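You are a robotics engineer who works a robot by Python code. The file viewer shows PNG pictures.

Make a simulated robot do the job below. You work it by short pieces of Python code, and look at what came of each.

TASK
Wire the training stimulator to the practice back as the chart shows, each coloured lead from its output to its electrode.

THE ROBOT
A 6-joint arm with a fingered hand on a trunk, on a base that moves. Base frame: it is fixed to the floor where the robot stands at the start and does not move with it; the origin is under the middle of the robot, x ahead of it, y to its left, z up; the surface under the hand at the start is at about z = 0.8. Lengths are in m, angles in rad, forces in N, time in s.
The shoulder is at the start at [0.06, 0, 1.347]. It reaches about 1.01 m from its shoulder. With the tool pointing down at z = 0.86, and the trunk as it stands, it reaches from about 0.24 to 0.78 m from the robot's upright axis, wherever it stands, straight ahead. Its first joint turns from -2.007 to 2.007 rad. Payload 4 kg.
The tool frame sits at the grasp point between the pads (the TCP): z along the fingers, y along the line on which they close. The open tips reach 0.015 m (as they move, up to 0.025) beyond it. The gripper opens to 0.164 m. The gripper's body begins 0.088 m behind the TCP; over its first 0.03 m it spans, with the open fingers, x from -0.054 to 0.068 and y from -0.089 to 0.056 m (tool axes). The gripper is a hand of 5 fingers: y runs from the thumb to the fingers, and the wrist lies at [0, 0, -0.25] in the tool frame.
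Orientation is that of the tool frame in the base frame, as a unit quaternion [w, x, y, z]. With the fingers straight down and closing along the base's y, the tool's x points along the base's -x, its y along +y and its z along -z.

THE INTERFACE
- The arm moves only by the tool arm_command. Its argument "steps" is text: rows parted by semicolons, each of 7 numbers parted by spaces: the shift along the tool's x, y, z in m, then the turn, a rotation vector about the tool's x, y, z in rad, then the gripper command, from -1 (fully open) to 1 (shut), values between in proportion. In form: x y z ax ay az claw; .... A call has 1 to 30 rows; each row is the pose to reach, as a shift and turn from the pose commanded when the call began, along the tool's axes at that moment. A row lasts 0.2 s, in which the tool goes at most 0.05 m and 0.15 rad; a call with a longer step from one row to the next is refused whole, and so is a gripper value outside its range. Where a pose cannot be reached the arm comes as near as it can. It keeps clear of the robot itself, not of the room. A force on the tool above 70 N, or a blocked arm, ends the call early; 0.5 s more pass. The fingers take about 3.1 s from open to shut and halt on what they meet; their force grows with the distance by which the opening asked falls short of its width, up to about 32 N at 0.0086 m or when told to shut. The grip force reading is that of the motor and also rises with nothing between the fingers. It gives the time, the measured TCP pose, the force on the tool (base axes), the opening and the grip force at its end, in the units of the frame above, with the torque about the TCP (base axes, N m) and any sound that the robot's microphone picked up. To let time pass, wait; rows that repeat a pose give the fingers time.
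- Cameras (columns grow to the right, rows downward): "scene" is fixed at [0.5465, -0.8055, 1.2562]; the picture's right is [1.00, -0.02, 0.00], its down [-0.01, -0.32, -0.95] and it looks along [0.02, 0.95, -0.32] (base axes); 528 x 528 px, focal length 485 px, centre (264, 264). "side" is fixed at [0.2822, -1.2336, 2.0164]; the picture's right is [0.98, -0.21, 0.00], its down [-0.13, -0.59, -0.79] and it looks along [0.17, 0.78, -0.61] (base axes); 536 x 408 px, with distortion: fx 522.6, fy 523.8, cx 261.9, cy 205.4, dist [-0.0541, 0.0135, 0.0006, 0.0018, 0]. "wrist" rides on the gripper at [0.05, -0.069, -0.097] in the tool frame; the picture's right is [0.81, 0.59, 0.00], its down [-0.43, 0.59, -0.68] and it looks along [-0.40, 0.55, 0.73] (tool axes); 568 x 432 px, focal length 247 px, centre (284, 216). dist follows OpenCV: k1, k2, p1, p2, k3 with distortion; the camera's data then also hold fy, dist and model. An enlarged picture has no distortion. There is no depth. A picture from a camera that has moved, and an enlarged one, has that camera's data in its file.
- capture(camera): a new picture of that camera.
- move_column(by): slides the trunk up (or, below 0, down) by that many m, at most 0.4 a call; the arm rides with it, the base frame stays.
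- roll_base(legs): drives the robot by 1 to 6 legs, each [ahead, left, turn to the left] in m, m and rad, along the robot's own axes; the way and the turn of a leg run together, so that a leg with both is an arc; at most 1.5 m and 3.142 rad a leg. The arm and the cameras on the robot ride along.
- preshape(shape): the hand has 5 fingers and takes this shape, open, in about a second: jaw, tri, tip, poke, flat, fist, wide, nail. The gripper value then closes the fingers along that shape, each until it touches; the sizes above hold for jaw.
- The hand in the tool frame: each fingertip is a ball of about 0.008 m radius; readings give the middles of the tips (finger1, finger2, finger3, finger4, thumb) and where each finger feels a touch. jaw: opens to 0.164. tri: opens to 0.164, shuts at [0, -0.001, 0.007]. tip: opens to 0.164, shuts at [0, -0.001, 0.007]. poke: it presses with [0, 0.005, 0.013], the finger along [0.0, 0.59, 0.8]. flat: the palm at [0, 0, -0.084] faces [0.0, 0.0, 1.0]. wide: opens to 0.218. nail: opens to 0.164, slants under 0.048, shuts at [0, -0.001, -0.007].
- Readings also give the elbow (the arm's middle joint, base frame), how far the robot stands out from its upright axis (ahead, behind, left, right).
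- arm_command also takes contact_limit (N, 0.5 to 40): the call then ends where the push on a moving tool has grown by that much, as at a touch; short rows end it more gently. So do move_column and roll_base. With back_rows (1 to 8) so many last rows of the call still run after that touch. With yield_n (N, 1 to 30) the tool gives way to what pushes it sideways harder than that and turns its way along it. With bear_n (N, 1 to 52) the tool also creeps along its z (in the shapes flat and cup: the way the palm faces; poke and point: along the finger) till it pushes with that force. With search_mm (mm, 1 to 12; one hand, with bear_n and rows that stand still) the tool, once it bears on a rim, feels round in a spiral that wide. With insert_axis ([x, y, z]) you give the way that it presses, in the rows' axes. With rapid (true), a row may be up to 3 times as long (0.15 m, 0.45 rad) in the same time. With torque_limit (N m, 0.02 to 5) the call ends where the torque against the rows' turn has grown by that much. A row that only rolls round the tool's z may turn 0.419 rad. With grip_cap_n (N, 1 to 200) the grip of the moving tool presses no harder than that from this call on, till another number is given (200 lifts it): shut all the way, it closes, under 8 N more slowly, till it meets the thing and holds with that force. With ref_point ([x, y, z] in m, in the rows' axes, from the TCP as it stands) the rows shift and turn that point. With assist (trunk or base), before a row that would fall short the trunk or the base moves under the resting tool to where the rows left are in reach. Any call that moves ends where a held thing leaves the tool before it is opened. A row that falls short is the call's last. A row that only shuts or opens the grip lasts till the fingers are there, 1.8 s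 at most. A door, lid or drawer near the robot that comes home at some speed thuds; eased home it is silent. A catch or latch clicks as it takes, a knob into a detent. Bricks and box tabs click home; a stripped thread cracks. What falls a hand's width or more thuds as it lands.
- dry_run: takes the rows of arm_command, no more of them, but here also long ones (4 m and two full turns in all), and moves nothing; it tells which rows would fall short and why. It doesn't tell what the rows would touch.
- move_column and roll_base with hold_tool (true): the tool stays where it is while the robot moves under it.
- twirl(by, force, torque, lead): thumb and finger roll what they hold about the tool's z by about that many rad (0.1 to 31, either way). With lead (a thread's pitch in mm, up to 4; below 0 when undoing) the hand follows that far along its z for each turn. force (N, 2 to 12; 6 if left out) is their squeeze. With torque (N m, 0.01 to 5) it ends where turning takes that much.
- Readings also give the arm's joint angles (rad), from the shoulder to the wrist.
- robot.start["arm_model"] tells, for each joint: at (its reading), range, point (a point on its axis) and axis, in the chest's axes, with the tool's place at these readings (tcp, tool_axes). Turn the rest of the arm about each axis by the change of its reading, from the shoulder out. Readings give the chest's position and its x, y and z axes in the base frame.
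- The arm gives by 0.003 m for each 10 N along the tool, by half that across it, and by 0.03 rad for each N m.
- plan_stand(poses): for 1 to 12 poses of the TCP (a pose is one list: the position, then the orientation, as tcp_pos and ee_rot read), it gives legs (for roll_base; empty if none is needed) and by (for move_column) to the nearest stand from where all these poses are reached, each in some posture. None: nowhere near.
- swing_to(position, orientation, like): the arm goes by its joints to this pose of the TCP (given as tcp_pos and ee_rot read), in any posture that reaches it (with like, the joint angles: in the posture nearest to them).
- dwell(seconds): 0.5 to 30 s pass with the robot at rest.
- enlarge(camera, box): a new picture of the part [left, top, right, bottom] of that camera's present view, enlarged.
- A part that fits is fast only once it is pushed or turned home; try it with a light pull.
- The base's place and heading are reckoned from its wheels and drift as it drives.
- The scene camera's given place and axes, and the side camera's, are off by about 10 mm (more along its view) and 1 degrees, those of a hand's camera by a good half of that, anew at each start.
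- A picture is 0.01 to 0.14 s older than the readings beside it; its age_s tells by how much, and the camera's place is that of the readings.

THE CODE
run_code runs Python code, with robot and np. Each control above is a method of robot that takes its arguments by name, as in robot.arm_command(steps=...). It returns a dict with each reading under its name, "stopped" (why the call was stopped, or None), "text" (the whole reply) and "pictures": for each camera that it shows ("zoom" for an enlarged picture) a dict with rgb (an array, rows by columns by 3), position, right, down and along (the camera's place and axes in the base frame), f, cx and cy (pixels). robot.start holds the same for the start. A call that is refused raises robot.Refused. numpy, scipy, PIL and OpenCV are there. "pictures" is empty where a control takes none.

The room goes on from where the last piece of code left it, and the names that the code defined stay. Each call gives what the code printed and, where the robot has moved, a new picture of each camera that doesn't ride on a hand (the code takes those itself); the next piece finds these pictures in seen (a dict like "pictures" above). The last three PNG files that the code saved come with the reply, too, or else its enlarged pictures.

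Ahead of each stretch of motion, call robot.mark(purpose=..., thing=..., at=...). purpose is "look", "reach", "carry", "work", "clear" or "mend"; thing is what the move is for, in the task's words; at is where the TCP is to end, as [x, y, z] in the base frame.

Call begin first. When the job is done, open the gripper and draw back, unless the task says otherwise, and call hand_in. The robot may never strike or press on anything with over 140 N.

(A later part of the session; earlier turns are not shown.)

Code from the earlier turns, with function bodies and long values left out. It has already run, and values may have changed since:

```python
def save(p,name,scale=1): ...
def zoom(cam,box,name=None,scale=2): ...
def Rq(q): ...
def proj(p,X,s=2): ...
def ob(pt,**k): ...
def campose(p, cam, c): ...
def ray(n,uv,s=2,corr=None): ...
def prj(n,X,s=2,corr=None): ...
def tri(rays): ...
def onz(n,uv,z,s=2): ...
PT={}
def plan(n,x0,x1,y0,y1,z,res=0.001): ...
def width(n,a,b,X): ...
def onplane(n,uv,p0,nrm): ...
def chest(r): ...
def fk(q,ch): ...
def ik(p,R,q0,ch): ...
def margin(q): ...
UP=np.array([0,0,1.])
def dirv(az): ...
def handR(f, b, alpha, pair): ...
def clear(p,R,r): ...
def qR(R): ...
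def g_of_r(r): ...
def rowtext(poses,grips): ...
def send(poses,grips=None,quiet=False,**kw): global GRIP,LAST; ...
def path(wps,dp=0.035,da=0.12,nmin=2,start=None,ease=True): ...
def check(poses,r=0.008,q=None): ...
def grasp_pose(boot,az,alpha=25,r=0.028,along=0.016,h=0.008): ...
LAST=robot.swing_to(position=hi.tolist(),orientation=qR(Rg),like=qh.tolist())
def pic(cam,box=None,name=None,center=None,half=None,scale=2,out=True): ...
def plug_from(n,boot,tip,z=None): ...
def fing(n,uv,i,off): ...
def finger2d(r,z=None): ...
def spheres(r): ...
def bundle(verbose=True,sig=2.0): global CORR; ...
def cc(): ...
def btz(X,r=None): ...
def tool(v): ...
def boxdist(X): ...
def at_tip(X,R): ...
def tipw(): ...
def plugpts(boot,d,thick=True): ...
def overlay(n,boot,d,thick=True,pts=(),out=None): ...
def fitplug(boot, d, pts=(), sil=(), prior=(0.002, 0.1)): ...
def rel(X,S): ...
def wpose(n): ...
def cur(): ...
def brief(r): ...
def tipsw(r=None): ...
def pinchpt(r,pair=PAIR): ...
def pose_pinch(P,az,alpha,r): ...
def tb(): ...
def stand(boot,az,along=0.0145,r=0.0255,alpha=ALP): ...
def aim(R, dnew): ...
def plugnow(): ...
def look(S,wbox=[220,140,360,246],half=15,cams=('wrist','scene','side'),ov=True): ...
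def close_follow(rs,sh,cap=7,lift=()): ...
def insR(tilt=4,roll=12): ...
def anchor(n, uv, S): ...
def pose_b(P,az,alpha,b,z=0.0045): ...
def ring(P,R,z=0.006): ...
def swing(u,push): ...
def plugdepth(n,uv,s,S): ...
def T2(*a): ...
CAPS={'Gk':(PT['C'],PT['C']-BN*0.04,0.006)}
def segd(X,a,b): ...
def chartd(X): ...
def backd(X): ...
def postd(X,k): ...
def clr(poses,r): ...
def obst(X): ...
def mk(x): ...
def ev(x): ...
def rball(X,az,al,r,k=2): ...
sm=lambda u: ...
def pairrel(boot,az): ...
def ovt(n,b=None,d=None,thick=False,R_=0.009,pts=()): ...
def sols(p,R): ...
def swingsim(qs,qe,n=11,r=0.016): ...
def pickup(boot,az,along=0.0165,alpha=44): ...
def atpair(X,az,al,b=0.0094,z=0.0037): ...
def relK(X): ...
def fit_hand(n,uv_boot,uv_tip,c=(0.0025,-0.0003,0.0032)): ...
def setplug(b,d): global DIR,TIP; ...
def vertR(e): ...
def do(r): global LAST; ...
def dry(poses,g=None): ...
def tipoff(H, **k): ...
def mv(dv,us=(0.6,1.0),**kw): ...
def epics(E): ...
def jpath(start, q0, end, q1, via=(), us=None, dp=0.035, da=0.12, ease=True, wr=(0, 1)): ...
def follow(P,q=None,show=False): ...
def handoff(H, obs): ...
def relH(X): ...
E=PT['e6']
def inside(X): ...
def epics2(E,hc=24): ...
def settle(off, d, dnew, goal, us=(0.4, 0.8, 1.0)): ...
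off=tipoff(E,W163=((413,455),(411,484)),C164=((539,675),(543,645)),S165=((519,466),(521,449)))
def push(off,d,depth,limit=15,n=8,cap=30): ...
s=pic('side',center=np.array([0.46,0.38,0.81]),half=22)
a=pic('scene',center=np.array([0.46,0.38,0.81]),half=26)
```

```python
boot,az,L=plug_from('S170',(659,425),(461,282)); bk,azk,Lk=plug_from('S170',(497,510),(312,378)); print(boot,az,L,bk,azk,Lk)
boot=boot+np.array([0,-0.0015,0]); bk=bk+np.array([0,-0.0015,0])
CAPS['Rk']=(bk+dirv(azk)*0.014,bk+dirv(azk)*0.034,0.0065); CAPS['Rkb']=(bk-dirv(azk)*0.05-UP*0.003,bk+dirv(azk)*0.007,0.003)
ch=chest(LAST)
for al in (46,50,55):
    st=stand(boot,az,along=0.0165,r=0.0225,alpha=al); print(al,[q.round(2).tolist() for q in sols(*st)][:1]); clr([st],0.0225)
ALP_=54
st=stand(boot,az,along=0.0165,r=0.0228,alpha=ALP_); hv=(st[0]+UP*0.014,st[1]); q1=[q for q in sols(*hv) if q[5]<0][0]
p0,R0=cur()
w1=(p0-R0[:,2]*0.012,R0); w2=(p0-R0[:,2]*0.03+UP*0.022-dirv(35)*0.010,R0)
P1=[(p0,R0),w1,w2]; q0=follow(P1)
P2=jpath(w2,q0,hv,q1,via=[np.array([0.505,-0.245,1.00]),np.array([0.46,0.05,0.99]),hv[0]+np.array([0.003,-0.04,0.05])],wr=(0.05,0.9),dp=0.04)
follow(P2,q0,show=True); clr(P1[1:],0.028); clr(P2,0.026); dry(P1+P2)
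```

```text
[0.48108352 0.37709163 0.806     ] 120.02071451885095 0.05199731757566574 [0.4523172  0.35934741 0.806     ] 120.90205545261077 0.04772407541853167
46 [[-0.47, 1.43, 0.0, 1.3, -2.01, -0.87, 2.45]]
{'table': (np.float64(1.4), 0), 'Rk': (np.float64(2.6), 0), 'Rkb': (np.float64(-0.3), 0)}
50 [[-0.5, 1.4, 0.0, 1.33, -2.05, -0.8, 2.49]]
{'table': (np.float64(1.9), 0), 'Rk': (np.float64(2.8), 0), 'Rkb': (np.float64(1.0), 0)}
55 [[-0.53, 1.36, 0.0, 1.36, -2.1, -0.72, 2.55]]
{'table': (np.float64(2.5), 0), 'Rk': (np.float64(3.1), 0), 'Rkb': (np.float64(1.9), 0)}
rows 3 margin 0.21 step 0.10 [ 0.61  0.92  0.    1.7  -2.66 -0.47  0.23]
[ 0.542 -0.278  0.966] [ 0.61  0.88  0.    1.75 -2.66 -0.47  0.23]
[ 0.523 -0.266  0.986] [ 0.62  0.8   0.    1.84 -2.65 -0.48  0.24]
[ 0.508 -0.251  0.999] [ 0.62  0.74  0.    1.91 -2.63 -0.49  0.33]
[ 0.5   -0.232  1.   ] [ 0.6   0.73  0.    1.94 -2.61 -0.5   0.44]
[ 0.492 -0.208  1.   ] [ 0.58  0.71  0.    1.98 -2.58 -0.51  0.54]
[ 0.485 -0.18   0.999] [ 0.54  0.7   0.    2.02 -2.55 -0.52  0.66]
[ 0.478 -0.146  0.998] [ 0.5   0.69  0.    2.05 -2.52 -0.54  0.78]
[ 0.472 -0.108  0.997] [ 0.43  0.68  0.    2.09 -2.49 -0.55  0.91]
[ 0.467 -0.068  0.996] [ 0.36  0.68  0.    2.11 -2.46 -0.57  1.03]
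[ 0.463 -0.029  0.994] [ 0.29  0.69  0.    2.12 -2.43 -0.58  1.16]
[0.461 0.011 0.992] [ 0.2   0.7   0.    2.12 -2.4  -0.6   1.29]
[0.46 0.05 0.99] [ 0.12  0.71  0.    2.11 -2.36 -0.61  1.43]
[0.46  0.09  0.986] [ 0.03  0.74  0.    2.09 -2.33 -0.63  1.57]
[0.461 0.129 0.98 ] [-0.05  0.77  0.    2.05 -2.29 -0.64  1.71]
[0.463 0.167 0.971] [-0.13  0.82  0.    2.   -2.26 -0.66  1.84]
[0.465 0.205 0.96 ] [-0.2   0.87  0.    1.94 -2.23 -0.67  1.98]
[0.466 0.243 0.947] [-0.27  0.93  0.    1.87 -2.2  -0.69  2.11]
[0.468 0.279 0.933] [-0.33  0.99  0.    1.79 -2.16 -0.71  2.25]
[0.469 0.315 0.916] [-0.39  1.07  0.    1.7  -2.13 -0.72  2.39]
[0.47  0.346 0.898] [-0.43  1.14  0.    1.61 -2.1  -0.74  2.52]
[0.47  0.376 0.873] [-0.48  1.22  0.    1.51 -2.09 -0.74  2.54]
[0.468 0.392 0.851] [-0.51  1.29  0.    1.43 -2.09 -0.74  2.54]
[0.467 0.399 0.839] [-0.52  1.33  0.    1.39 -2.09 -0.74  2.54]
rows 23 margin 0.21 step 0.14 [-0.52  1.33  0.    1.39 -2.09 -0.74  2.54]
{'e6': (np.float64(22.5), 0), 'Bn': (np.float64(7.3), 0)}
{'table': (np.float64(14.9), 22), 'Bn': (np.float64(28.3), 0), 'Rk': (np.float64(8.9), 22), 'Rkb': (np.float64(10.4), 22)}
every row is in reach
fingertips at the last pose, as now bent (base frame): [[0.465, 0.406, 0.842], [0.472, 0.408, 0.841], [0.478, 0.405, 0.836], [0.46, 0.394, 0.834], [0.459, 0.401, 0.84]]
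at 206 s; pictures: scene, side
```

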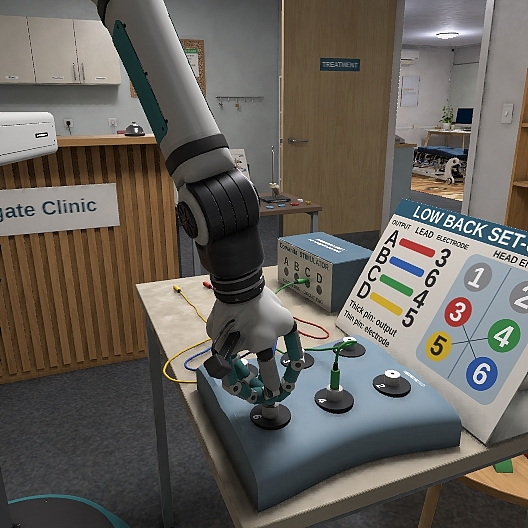

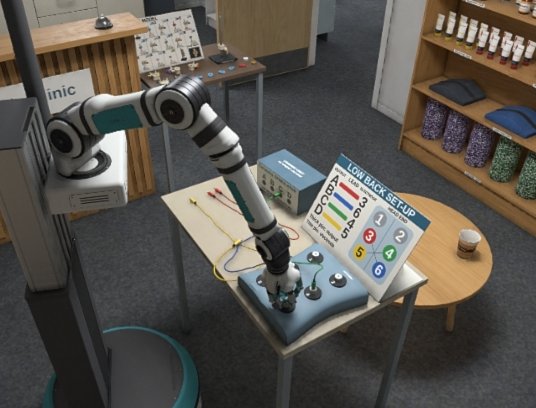

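```python
P2=jpath(w2,q0,hv,q1,via=[np.array([0.505,-0.262,1.012]),np.array([0.46,0.05,1.0]),hv[0]+np.array([0.003,-0.04,0.05])],wr=(0.06,0.9),dp=0.04); follow(P2,q0)
def leave(P1,P2,old,new,at,i0=6,rnew=0.0228):
    robot.mark(purpose='clear',thing=old,at=P1[-1][0].round(3).tolist())
    send(P1,[g_of_r(0.021),g_of_r(0.028)]+[g_of_r(0.029)]*(len(P1)-2),grip_cap_n=200)
    if LAST['stopped']: return
    robot.mark(purpose='reach',thing=new,at=np.round(at,3).tolist())
    rs=np.interp(np.arange(len(P2)),[i0,i0+2],[0.029,rnew]); send(P2,[g_of_r(r) for r in rs])
leave(P1,P2,'blue lead, thin plug in electrode 6','red lead, thin plug',st[0],i0=10)
pairrel(boot,az)
w=pic('wrist',box=[190,150,380,294]); a=pic('scene',center=PT['e6']+UP*0.06+[0.02,0.05,0],half=85); s=pic('side',center=np.array([0.55,-0.03,0.83]),half=70); print(w,a,s)
```

```text
rows 24 margin 0.21 step 0.14 [-0.52  1.33  0.    1.39 -2.09 -0.74  2.54]
stopped: None {'time': 207.8, 'tcp_pos': [0.5548, -0.2826, 0.9563], 'ft_force': [0.3, 0.1, -1.5], 'finger_gap': 0.0421, 'grip_force': 0.2, 'joint angles': [0.616, 0.92, 0.0, 1.691, -2.656, -0.483, 0.229]}
  tips [[0.0276, -0.0087, 0.0067], [0.0172, 0.0228, 0.0062], [-0.0167, 0.0231, 0.0058], [-0.0265, -0.0093, 0.0056], [-0.0001, -0.0288, 0.006]] {}
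stopped: None {'time': 213.6, 'tcp_pos': [0.4673, 0.4015, 0.8386], 'ft_force': [-0.1, 0.0, -0.3], 'finger_gap': 0.029, 'grip_force': 0.1, 'joint angles': [-0.517, 1.326, 0.0, 1.393, -2.087, -0.749, 2.536]}
  tips [[0.0203, -0.0071, 0.0073], [0.013, 0.0187, 0.0068], [-0.0124, 0.0175, 0.0063], [-0.0213, -0.0065, 0.0071], [-0.0003, -0.0229, 0.0068]] {}
ball 3 along 19.0 right 14.4 z 22.1
ball 4 along 18.6 right -11.2 z 21.0
W172 C173 S174
at 214 s; pictures: scene, side, W172.png, C173.png, S174.png
```

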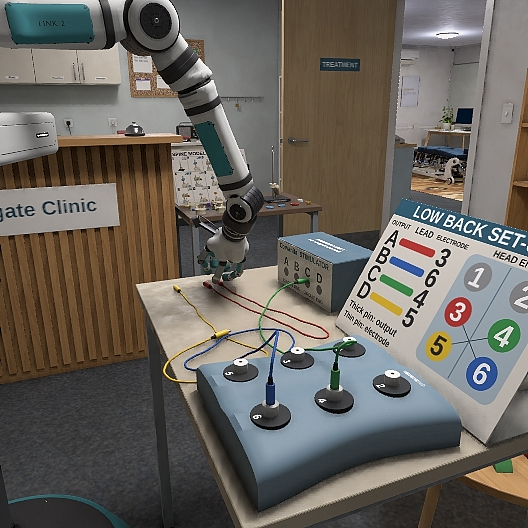

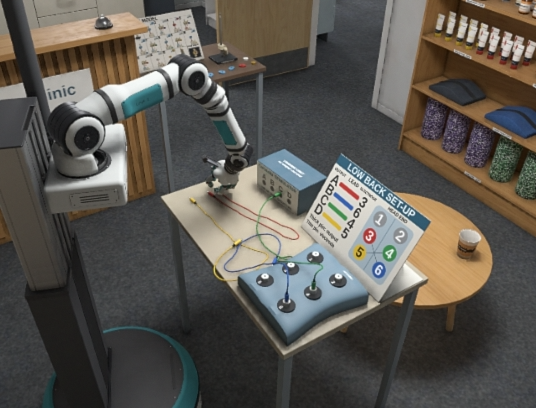

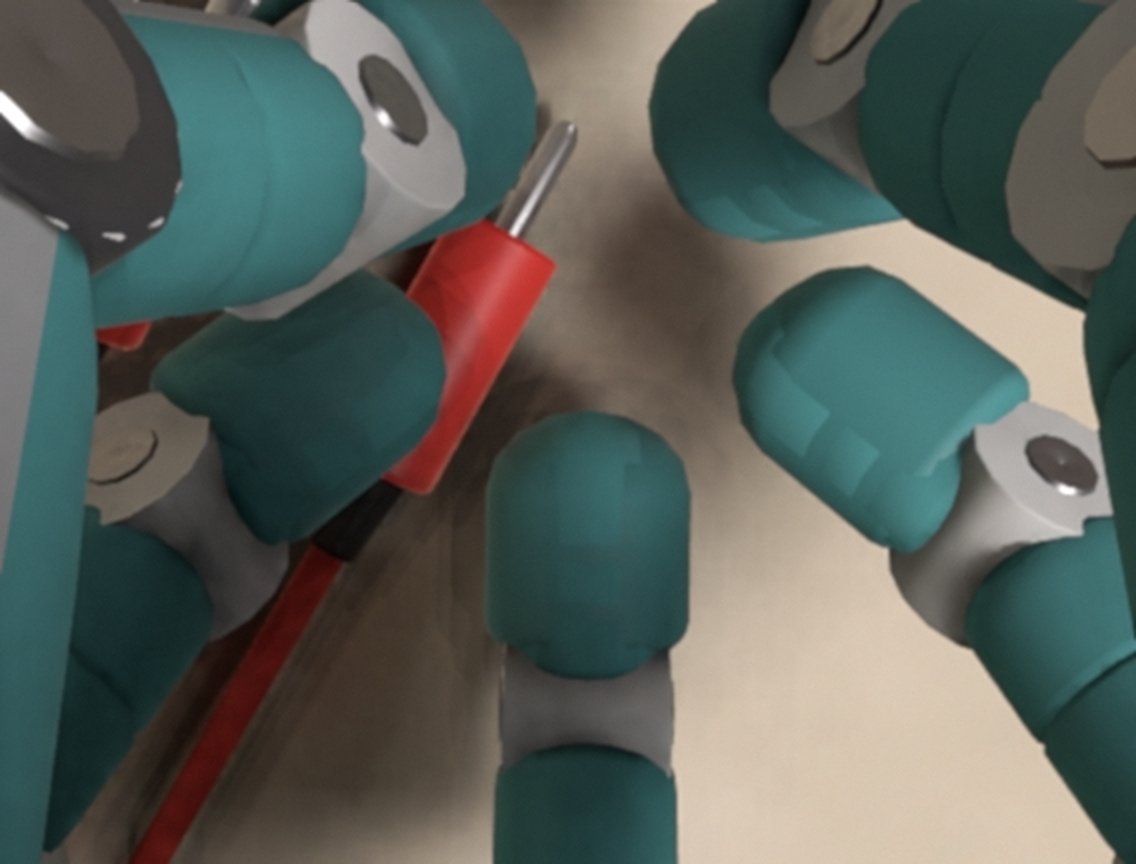

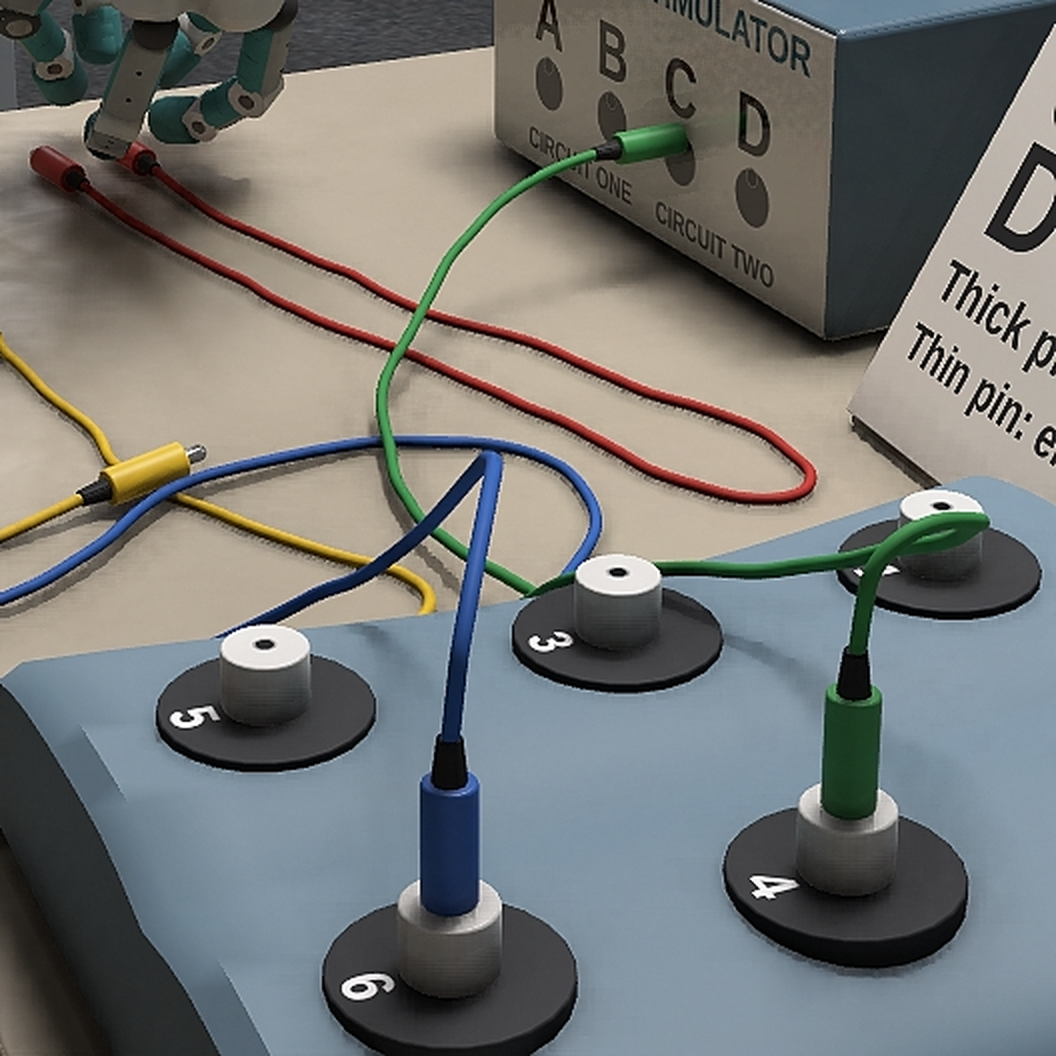

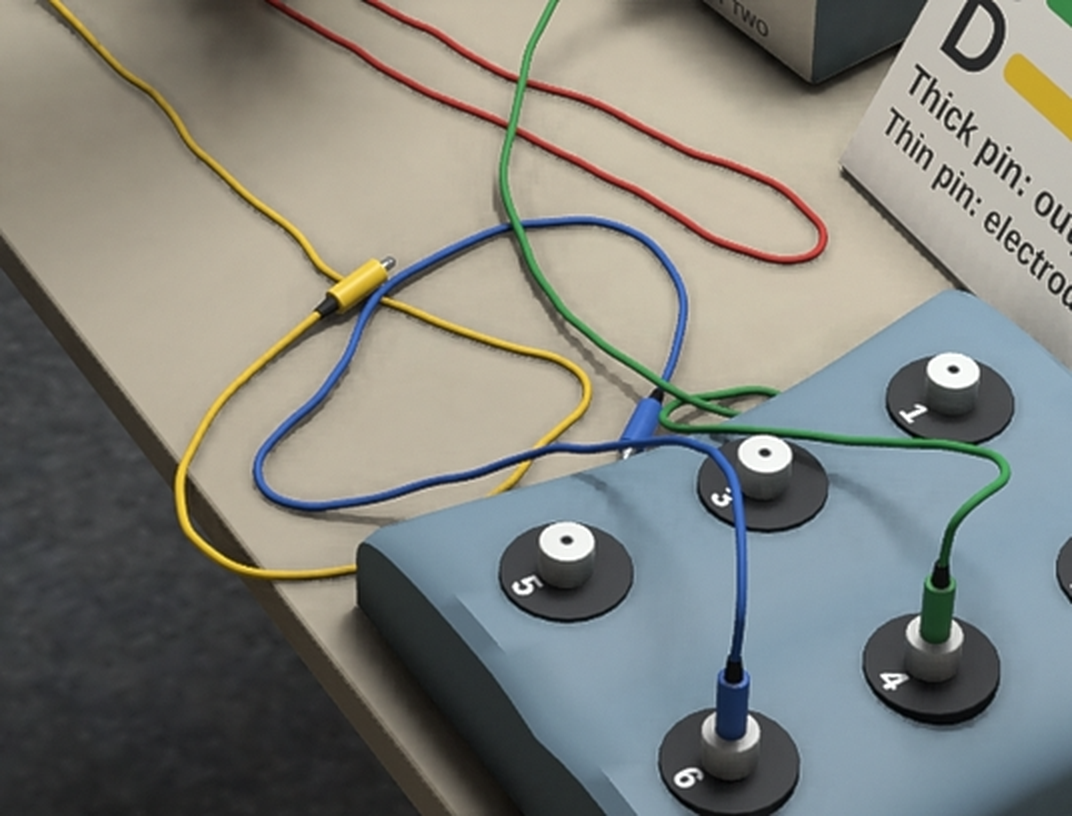

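```python
s=pic('side',center=np.array([0.59,0.0,0.82]),half=28); a=pic('scene',center=np.array([0.59,0.0,0.84]),half=45); w=pic('wrist'); print(s,a,w)
```

```text
S175 C176 W177
at 214 s; pictures: S175.png, C176.png, W177.png
```

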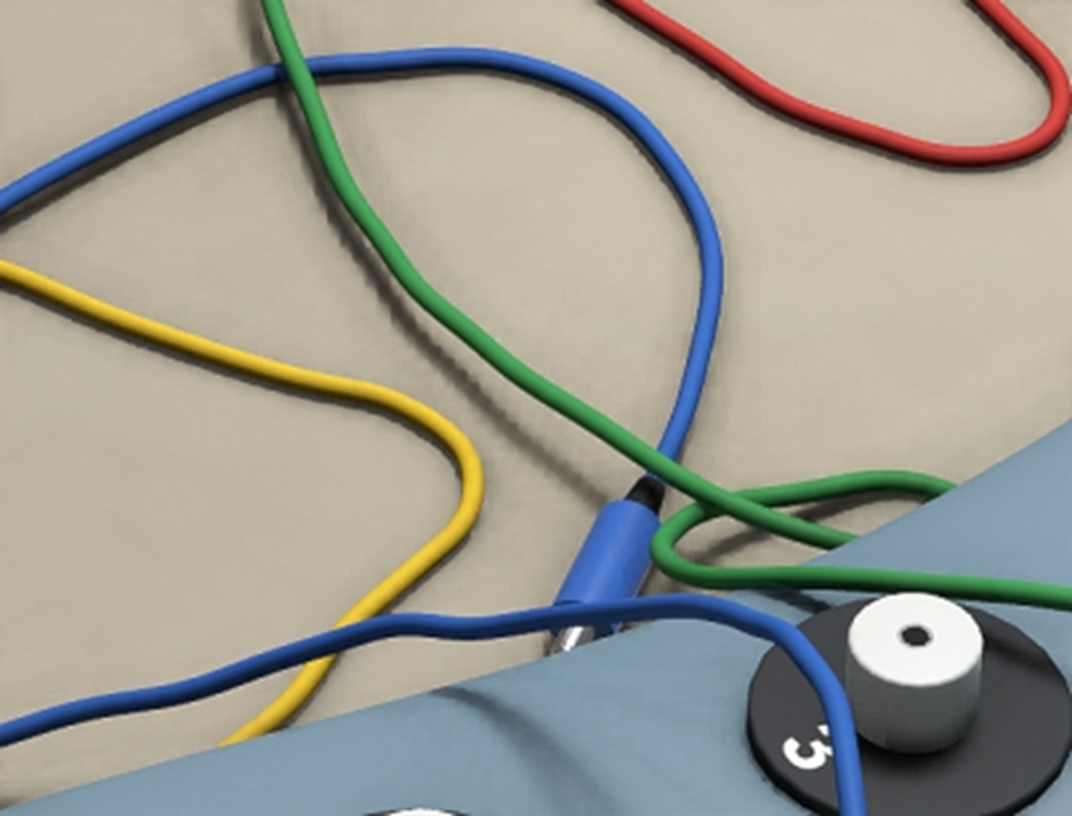

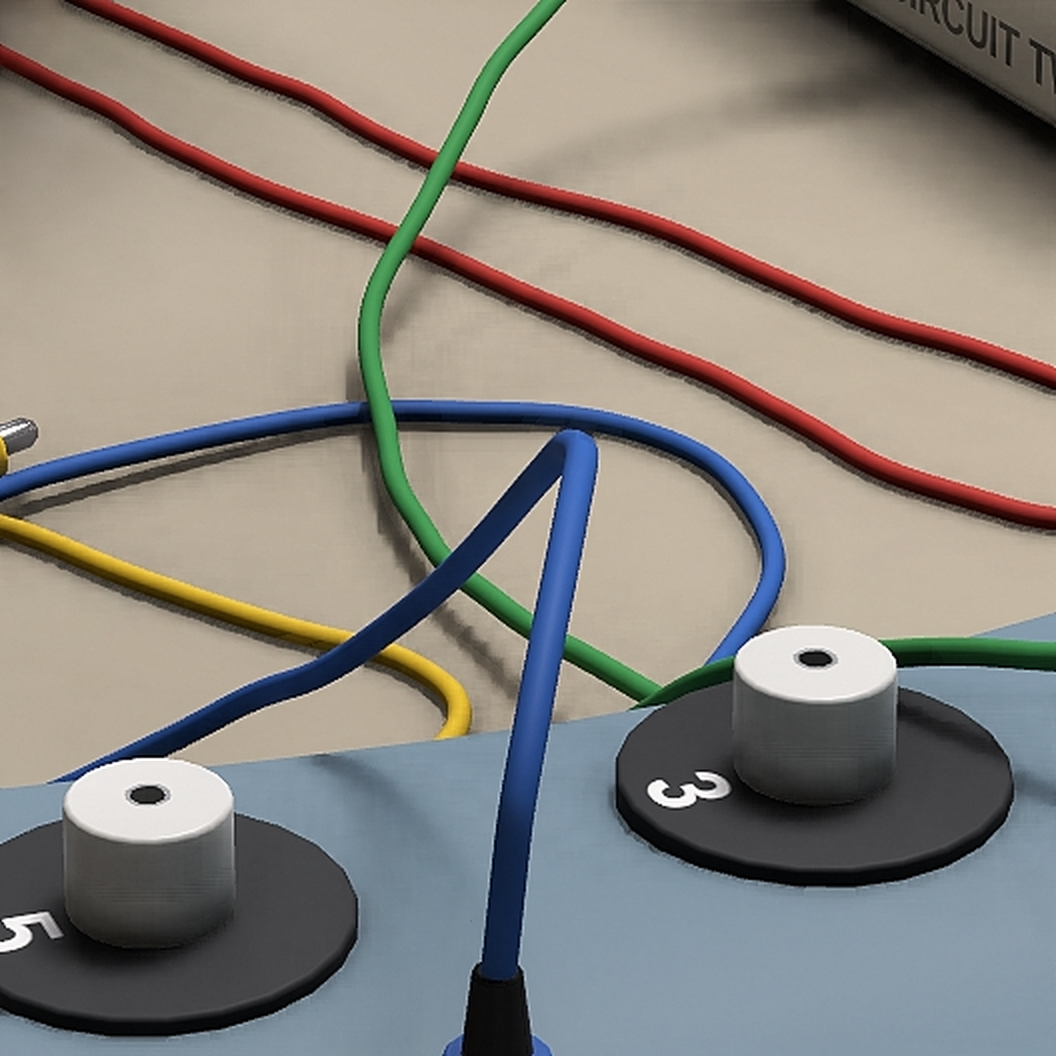

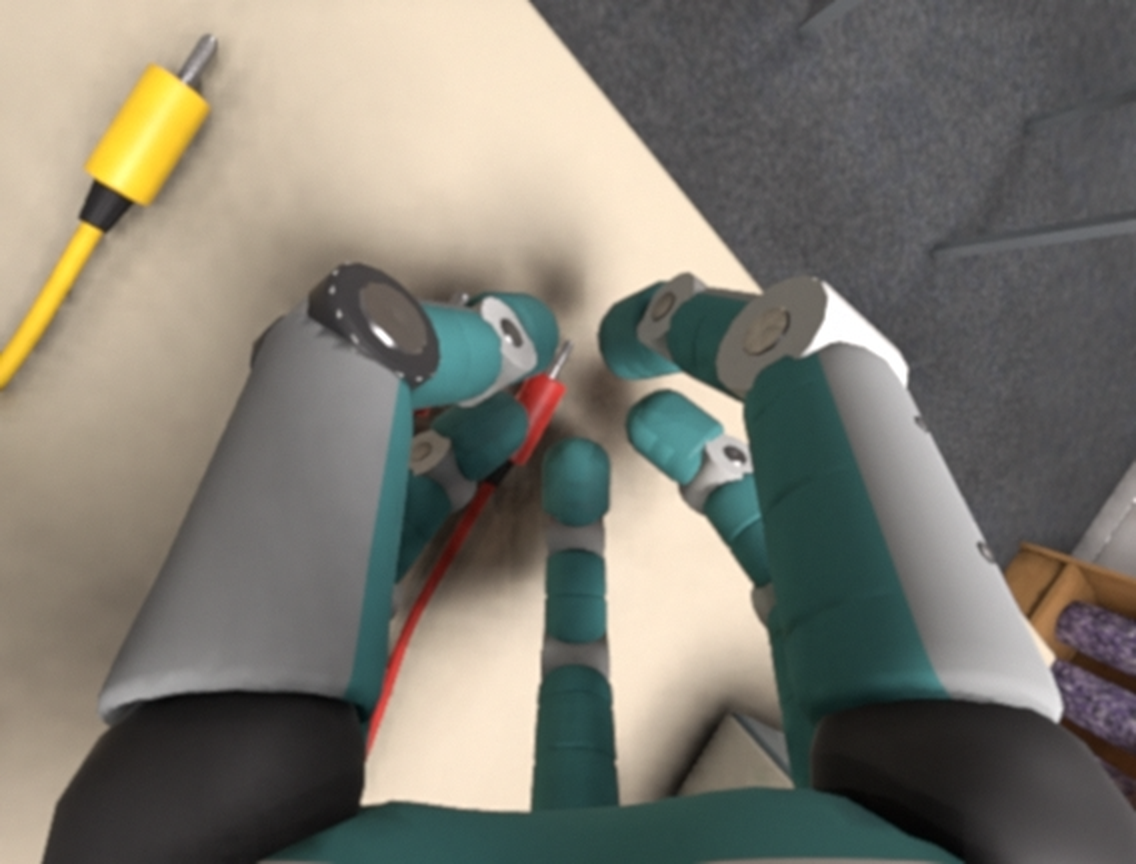

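```python
import inspect
print(pic('scene'),pic('side'),pic('wrist')); print(cur()[0],LAST['joint angles'],bk,azk)
```

```text
C178 S179 W180
[0.46794818 0.40163083 0.83738567] [-0.517, 1.326, 0.0, 1.393, -2.087, -0.749, 2.536] [0.4523172  0.35784741 0.806     ] 120.90205545261077
at 214 s; pictures: C178.png, S179.png, W180.png
```

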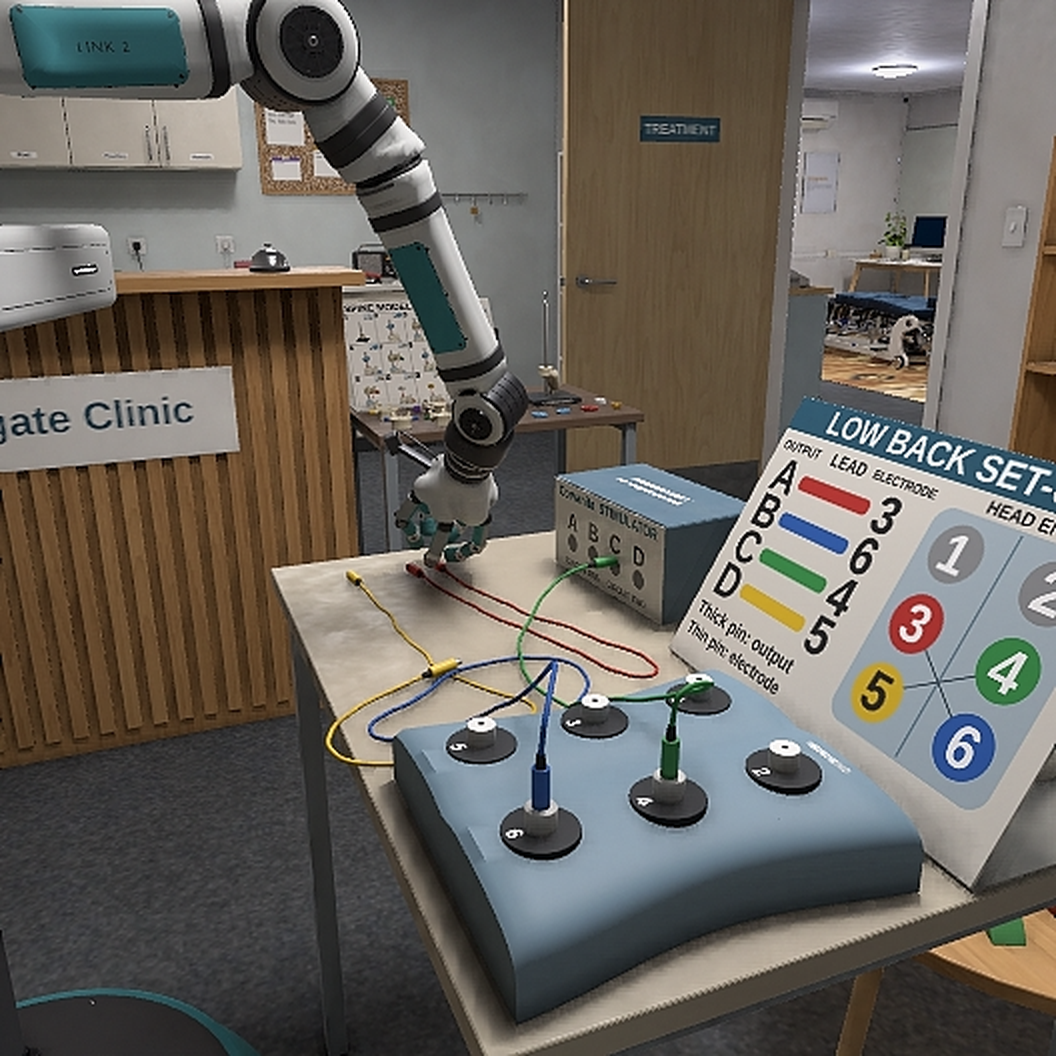

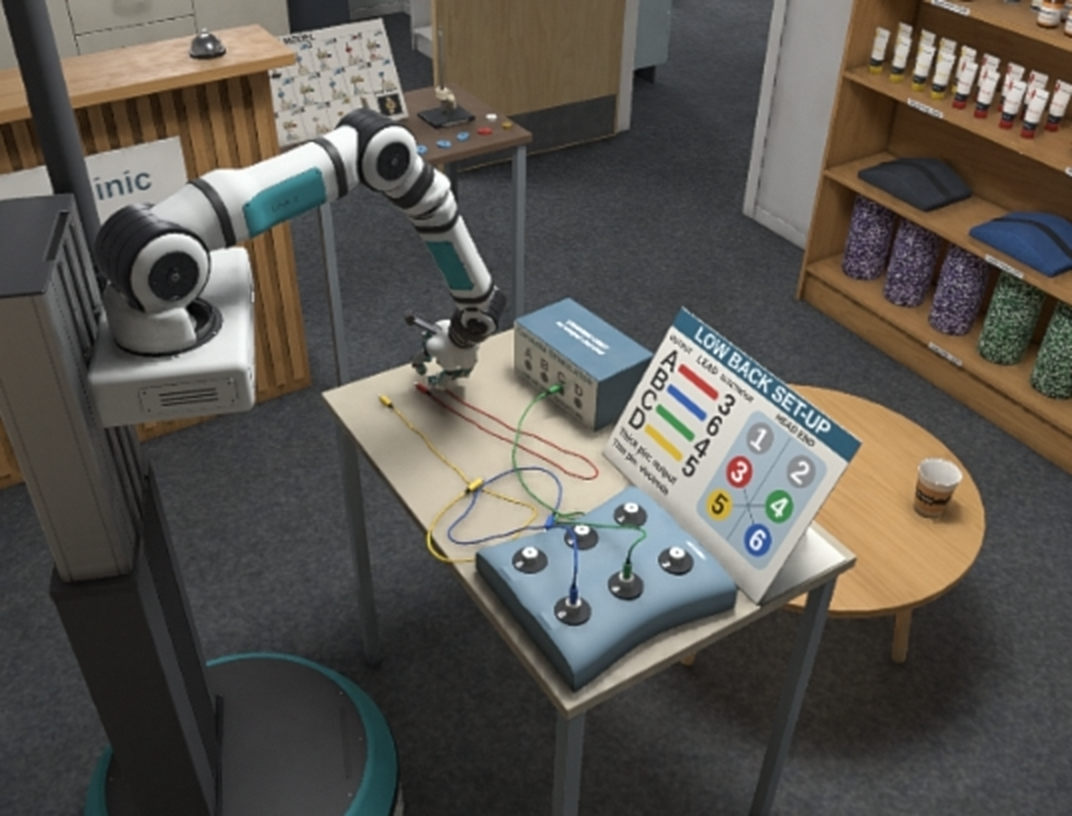

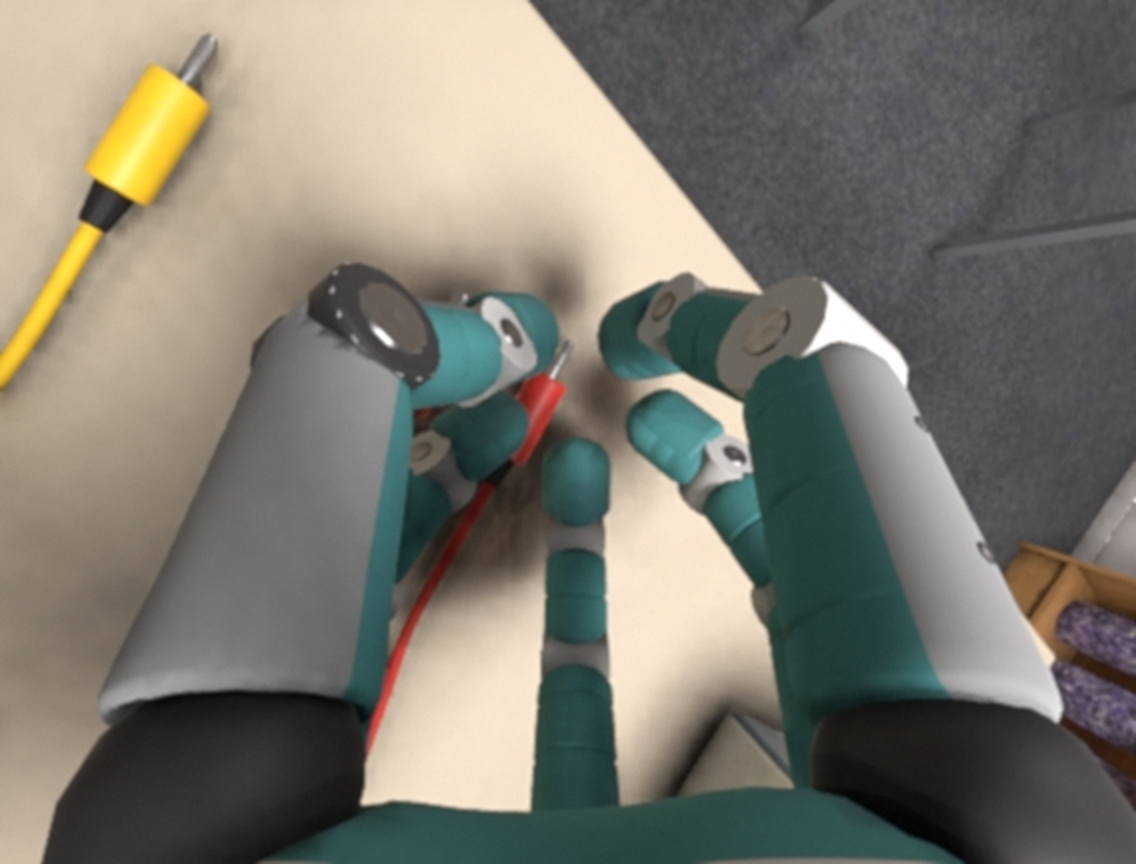

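```python
print(pic('wrist',box=[20,5,180,127]))
print(CAPS)
p2,Rg=stand(bk,azk,along=0.0165,r=0.0228,alpha=52)
P=path([(p2+UP*0.014,Rg)],dp=0.014)
for p,R in P: print(p.round(4))
clr(P,0.0228); check(P,0.0228)
```

```text
W181
{'Gk': (array([0.68735611, 0.27387741, 0.85445527]), array([0.65131424, 0.25652854, 0.85445527]), 0.006), 'Gn': (array([ 0.66175267, -0.23851117,  0.88428896]), array([ 0.66175267, -0.23851117,  0.92428896]), 0.006), 'Bn': (array([ 0.57267169, -0.27148981,  0.88472604]), array([ 0.57267169, -0.27148981,  0.92472604]), 0.006), 'Rk': (array([0.44512719, 0.36986006, 0.806     ]), array([0.43485575, 0.38702099, 0.806     ]), 0.0065), 'Rkb': (array([0.4779958 , 0.31494508, 0.803     ]), array([0.44872219, 0.36385373, 0.806     ]), 0.003)}
[0.4581 0.3948 0.8381]
[0.4483 0.3879 0.8389]
[0.4384 0.381  0.8397]
{'table': (np.float64(15.0), 0), 'Rk': (np.float64(3.3), 1), 'Rkb': (np.float64(7.5), 1)}
rows 3 joint margin 0.50 max step 0.05 err 0.0000 box 0.0960 table 0.0150 [-0.5   1.29  0.    1.51 -2.   -0.74  2.39]
at 214 s; pictures: W181.png
```

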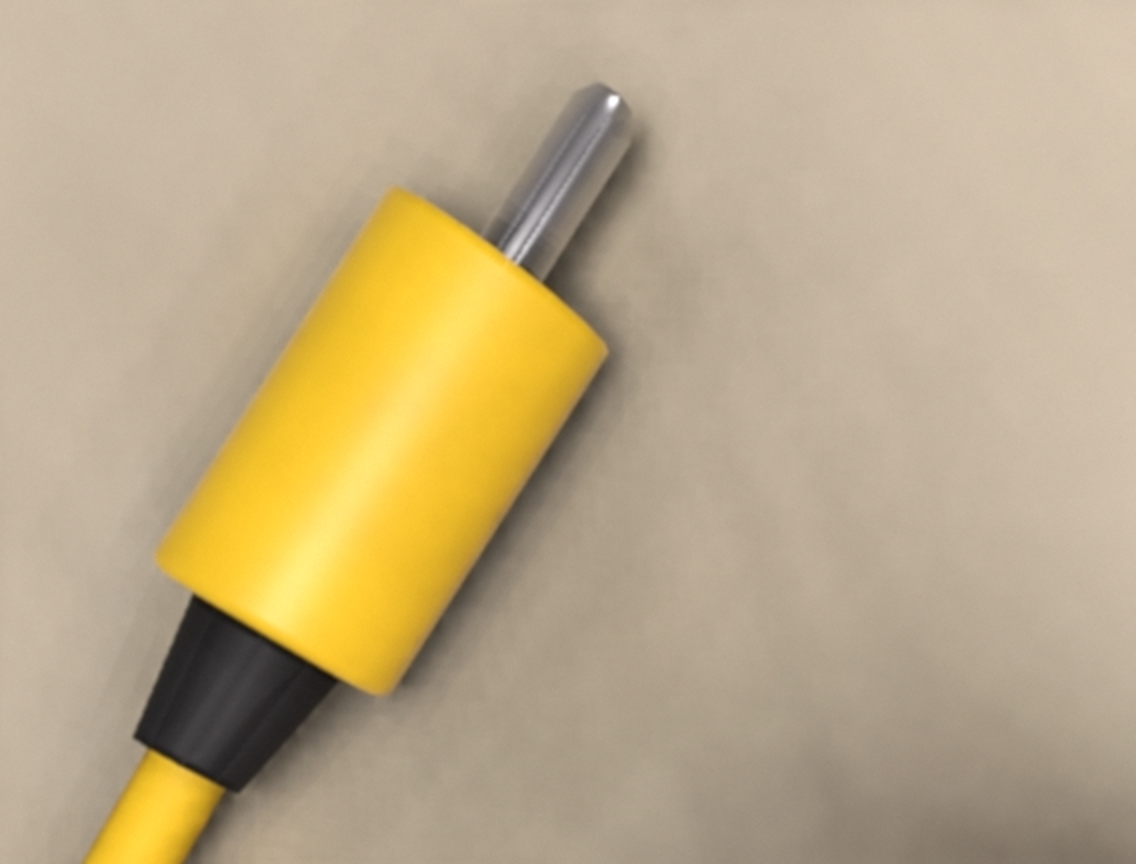

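```python
byn,azyn,L=plug_from('W181',(187,767),(610,90)); print(byn,azyn,L)
brn,azrn,L=plug_from('W172',(329,553),(570,123)); print(brn,azrn,L)
CAPS['Rn']=(brn+dirv(azrn)*0.014,brn+dirv(azrn)*0.046,0.006); CAPS['Rnb']=(brn-dirv(azrn)*0.05-UP*0.003,brn+dirv(azrn)*0.008,0.003)
CAPS['Yn']=(byn+dirv(azyn)*0.014,byn+dirv(azyn)*0.046,0.006)
for al in (48,52,55,58):
    p2,Rg=stand(bk,azk,along=0.0165,r=0.0228,alpha=al); print(al); clr([(p2+UP*0.014,Rg),(p2,Rg),(p2-UP*0.001,Rg)],0.0228)
```

```text
[0.37546039 0.33147276 0.806     ] 117.78766465998262 0.05195606543232405
[0.48085669 0.37518586 0.806     ] 119.62196586209333 0.052190183462917
48
{'table': (np.float64(0.7), 2), 'Rk': (np.float64(-0.7), 2), 'Rkb': (np.float64(5.1), 2), 'Rn': (np.float64(3.2), 2), 'Rnb': (np.float64(-0.6), 2)}
52
{'table': (np.float64(1.2), 2), 'Rk': (np.float64(-0.7), 2), 'Rkb': (np.float64(5.2), 2), 'Rn': (np.float64(3.3), 2), 'Rnb': (np.float64(0.4), 2)}
55
{'table': (np.float64(1.5), 2), 'Rk': (np.float64(-0.7), 2), 'Rkb': (np.float64(5.3), 2), 'Rn': (np.float64(3.4), 2), 'Rnb': (np.float64(0.9), 2)}
58
{'table': (np.float64(1.9), 2), 'Rk': (np.float64(-0.7), 2), 'Rkb': (np.float64(5.4), 2), 'Rn': (np.float64(3.4), 2), 'Rnb': (np.float64(1.5), 2)}
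at 214 s; pictures: none, as the robot has not moved
```

```python
p2,Rg=stand(bk,azk,along=0.0165,r=0.0228,alpha=55)
robot.mark(purpose='reach',thing='red lead, thick plug',at=p2.round(3).tolist())
p,R=cur(); e=p2+UP*0.014
P=[(p+(e-p)*u+UP*h,Rg) for u,h in [(0.2,0.002),(0.55,0.004),(0.88,0.002),(1,0)]]
clr(P,0.0228)
send(P,contact_limit=None) if False else send(P)
n=pic('wrist',box=[190,150,380,294]); overlay(n,bk,dirv(azk)); print(n,prj(n,bk),prj(n,bk+dirv(azk)*0.0465)); pairrel(bk,azk)
```

```text
{'table': (np.float64(16.5), 3), 'Rk': (np.float64(7.3), 1), 'Rkb': (np.float64(11.0), 1), 'Rn': (np.float64(6.8), 0), 'Rnb': (np.float64(10.9), 1)}
stopped: None {'time': 214.8, 'tcp_pos': [0.437, 0.3831, 0.8408], 'ft_force': [-0.1, 0.1, 0.2], 'finger_gap': 0.029, 'grip_force': 0.1, 'joint angles': [-0.52, 1.262, 0.0, 1.548, -2.009, -0.682, 2.412]}
  tips [[0.0203, -0.0071, 0.0073], [0.013, 0.0187, 0.0068], [-0.0124, 0.0175, 0.0063], [-0.0213, -0.0065, 0.0071], [-0.0003, -0.0229, 0.0068]] {}
W182 [351.79816687 528.44979139] [558.6101349  154.47391212]
ball 3 along 16.9 right 12.4 z 26.2
ball 4 along 16.6 right -13.2 z 24.8
at 215 s; pictures: scene, side, W182.png, W182_o.png
```

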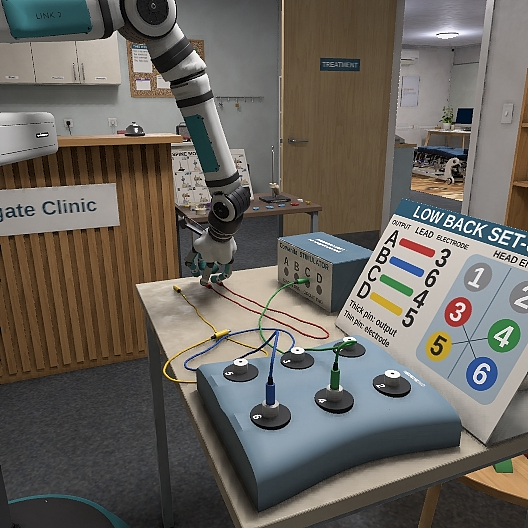

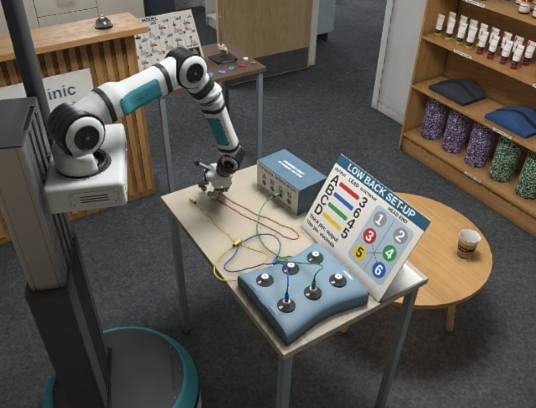

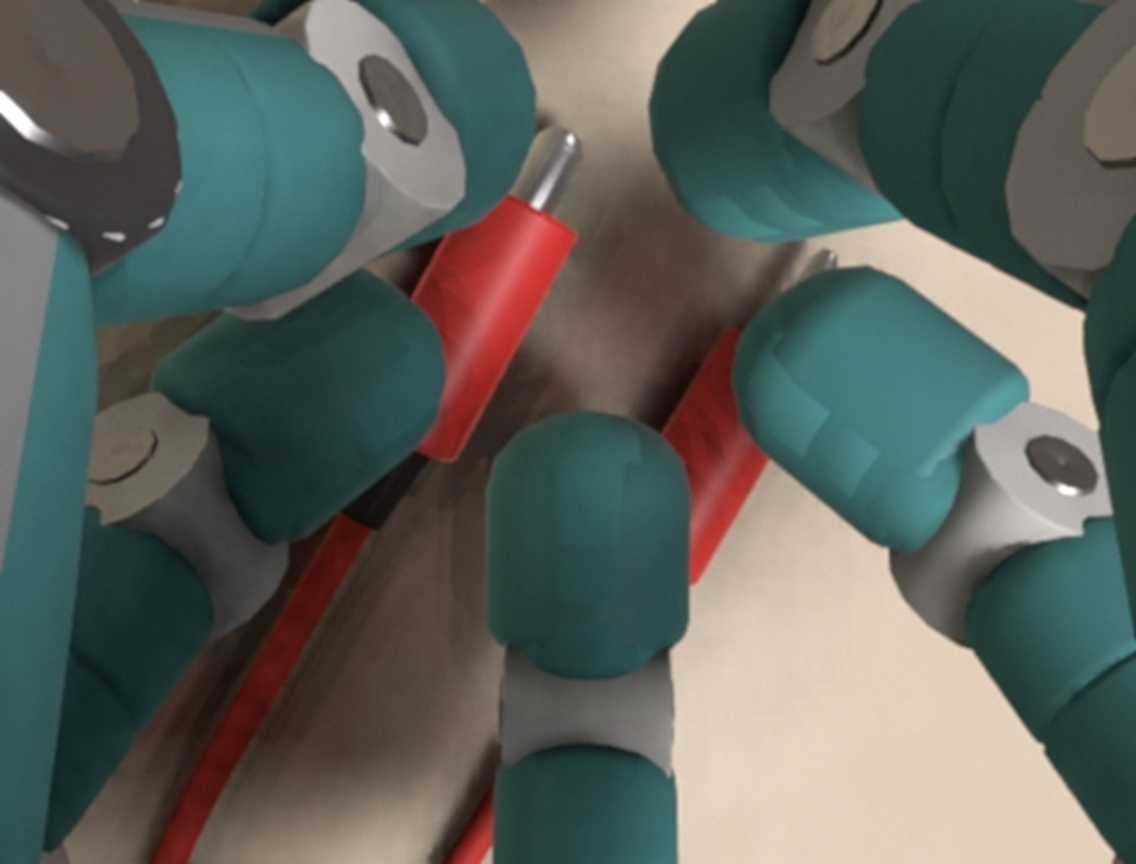

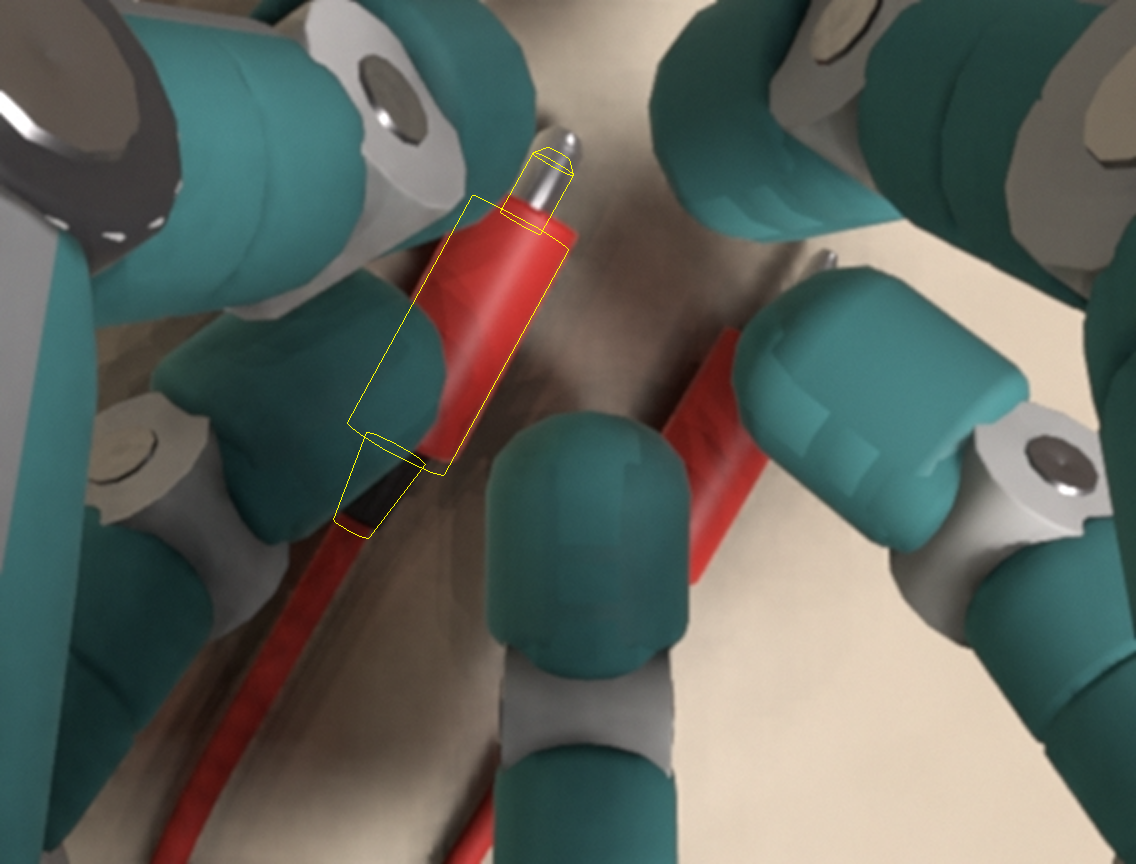

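```python
PLEN=0.0465
bk,azk,L=plug_from('W182',(359,517),(566,136)); print(bk,azk,L)
del CAPS['Rk'],CAPS['Rkb']
ok=pickup(bk,azk,alpha=55)
print(pic('wrist',box=[190,150,380,294]),pic('scene',center=bk+UP*0.015,half=44))
```

```text
[0.45163541 0.35915642 0.806     ] 121.35008588748349 0.04714683944196723
stopped: stopped in row 6: the force on the tool changed by as much as was asked; the commanded pose now lies on the row's line, as far along as the tool got {'time': 216.9, 'tcp_pos': [0.4372, 0.3832, 0.8233], 'ft_force': [-0.2, 0.3, 4.7], 'finger_gap': 0.0297, 'grip_force': 0.0, 'joint angles': [-0.524, 1.309, 0.0, 1.501, -2.021, -0.686, 2.414]}
  tips [[0.0203, -0.0071, 0.0073], [0.013, 0.0187, 0.0068], [-0.0125, 0.0184, 0.006], [-0.0199, -0.0069, 0.0058], [-0.0003, -0.0229, 0.0068]] {'touch': [None, None, [-0.019, 0.019, 0.0103], [-0.0263, -0.0036, 0.0116], None]}
tips btz [[-21.5, -0.5, 7.3], [-6.6, 21.8, 6.8], [17.6, 13.6, 6.0], [16.8, -12.7, 5.8], [-6.8, -21.9, 6.8]]
touch btz [None, None, [23.9, 12.2, 10.3], [23.9, -11.6, 11.6], None]
ball 3 along 17.1 right 13.7 z 9.1
ball 4 along 17.6 right -12.7 z 9.7
stopped: None {'time': 219.2, 'tcp_pos': [0.4392, 0.3794, 0.8321], 'ft_force': [0.0, -0.2, -0.9], 'finger_gap': 0.024, 'grip_force': 7.0, 'joint angles': [-0.511, 1.285, 0.0, 1.527, -2.021, -0.695, 2.403]}
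  tips [[0.0095, -0.004, 0.0023], [0.0067, 0.0093, 0.0019], [-0.0056, 0.0147, 0.004], [-0.0133, -0.0076, 0.0035], [0.0002, -0.0144, 0.0028]] {'touch': [None, None, [-0.0072, 0.0096, 0.0053], [-0.0118, -0.0038, 0.0047], None]}
tips btz [[-10.3, -0.9, 2.3], [-3.5, 10.9, 1.9], [9.9, 12.3, 4.0], [10.3, -11.3, 3.5], [-4.6, -13.6, 2.8]]
touch btz [None, None, [9.8, 6.9, 5.3], [10.0, -7.3, 4.7], None]
0.0236 [[0.4518 0.3794 0.8236]
 [0.432  0.3666 0.8236]]
W183 C184
at 221 s; pictures: scene, side, W183.png, C184.png
```

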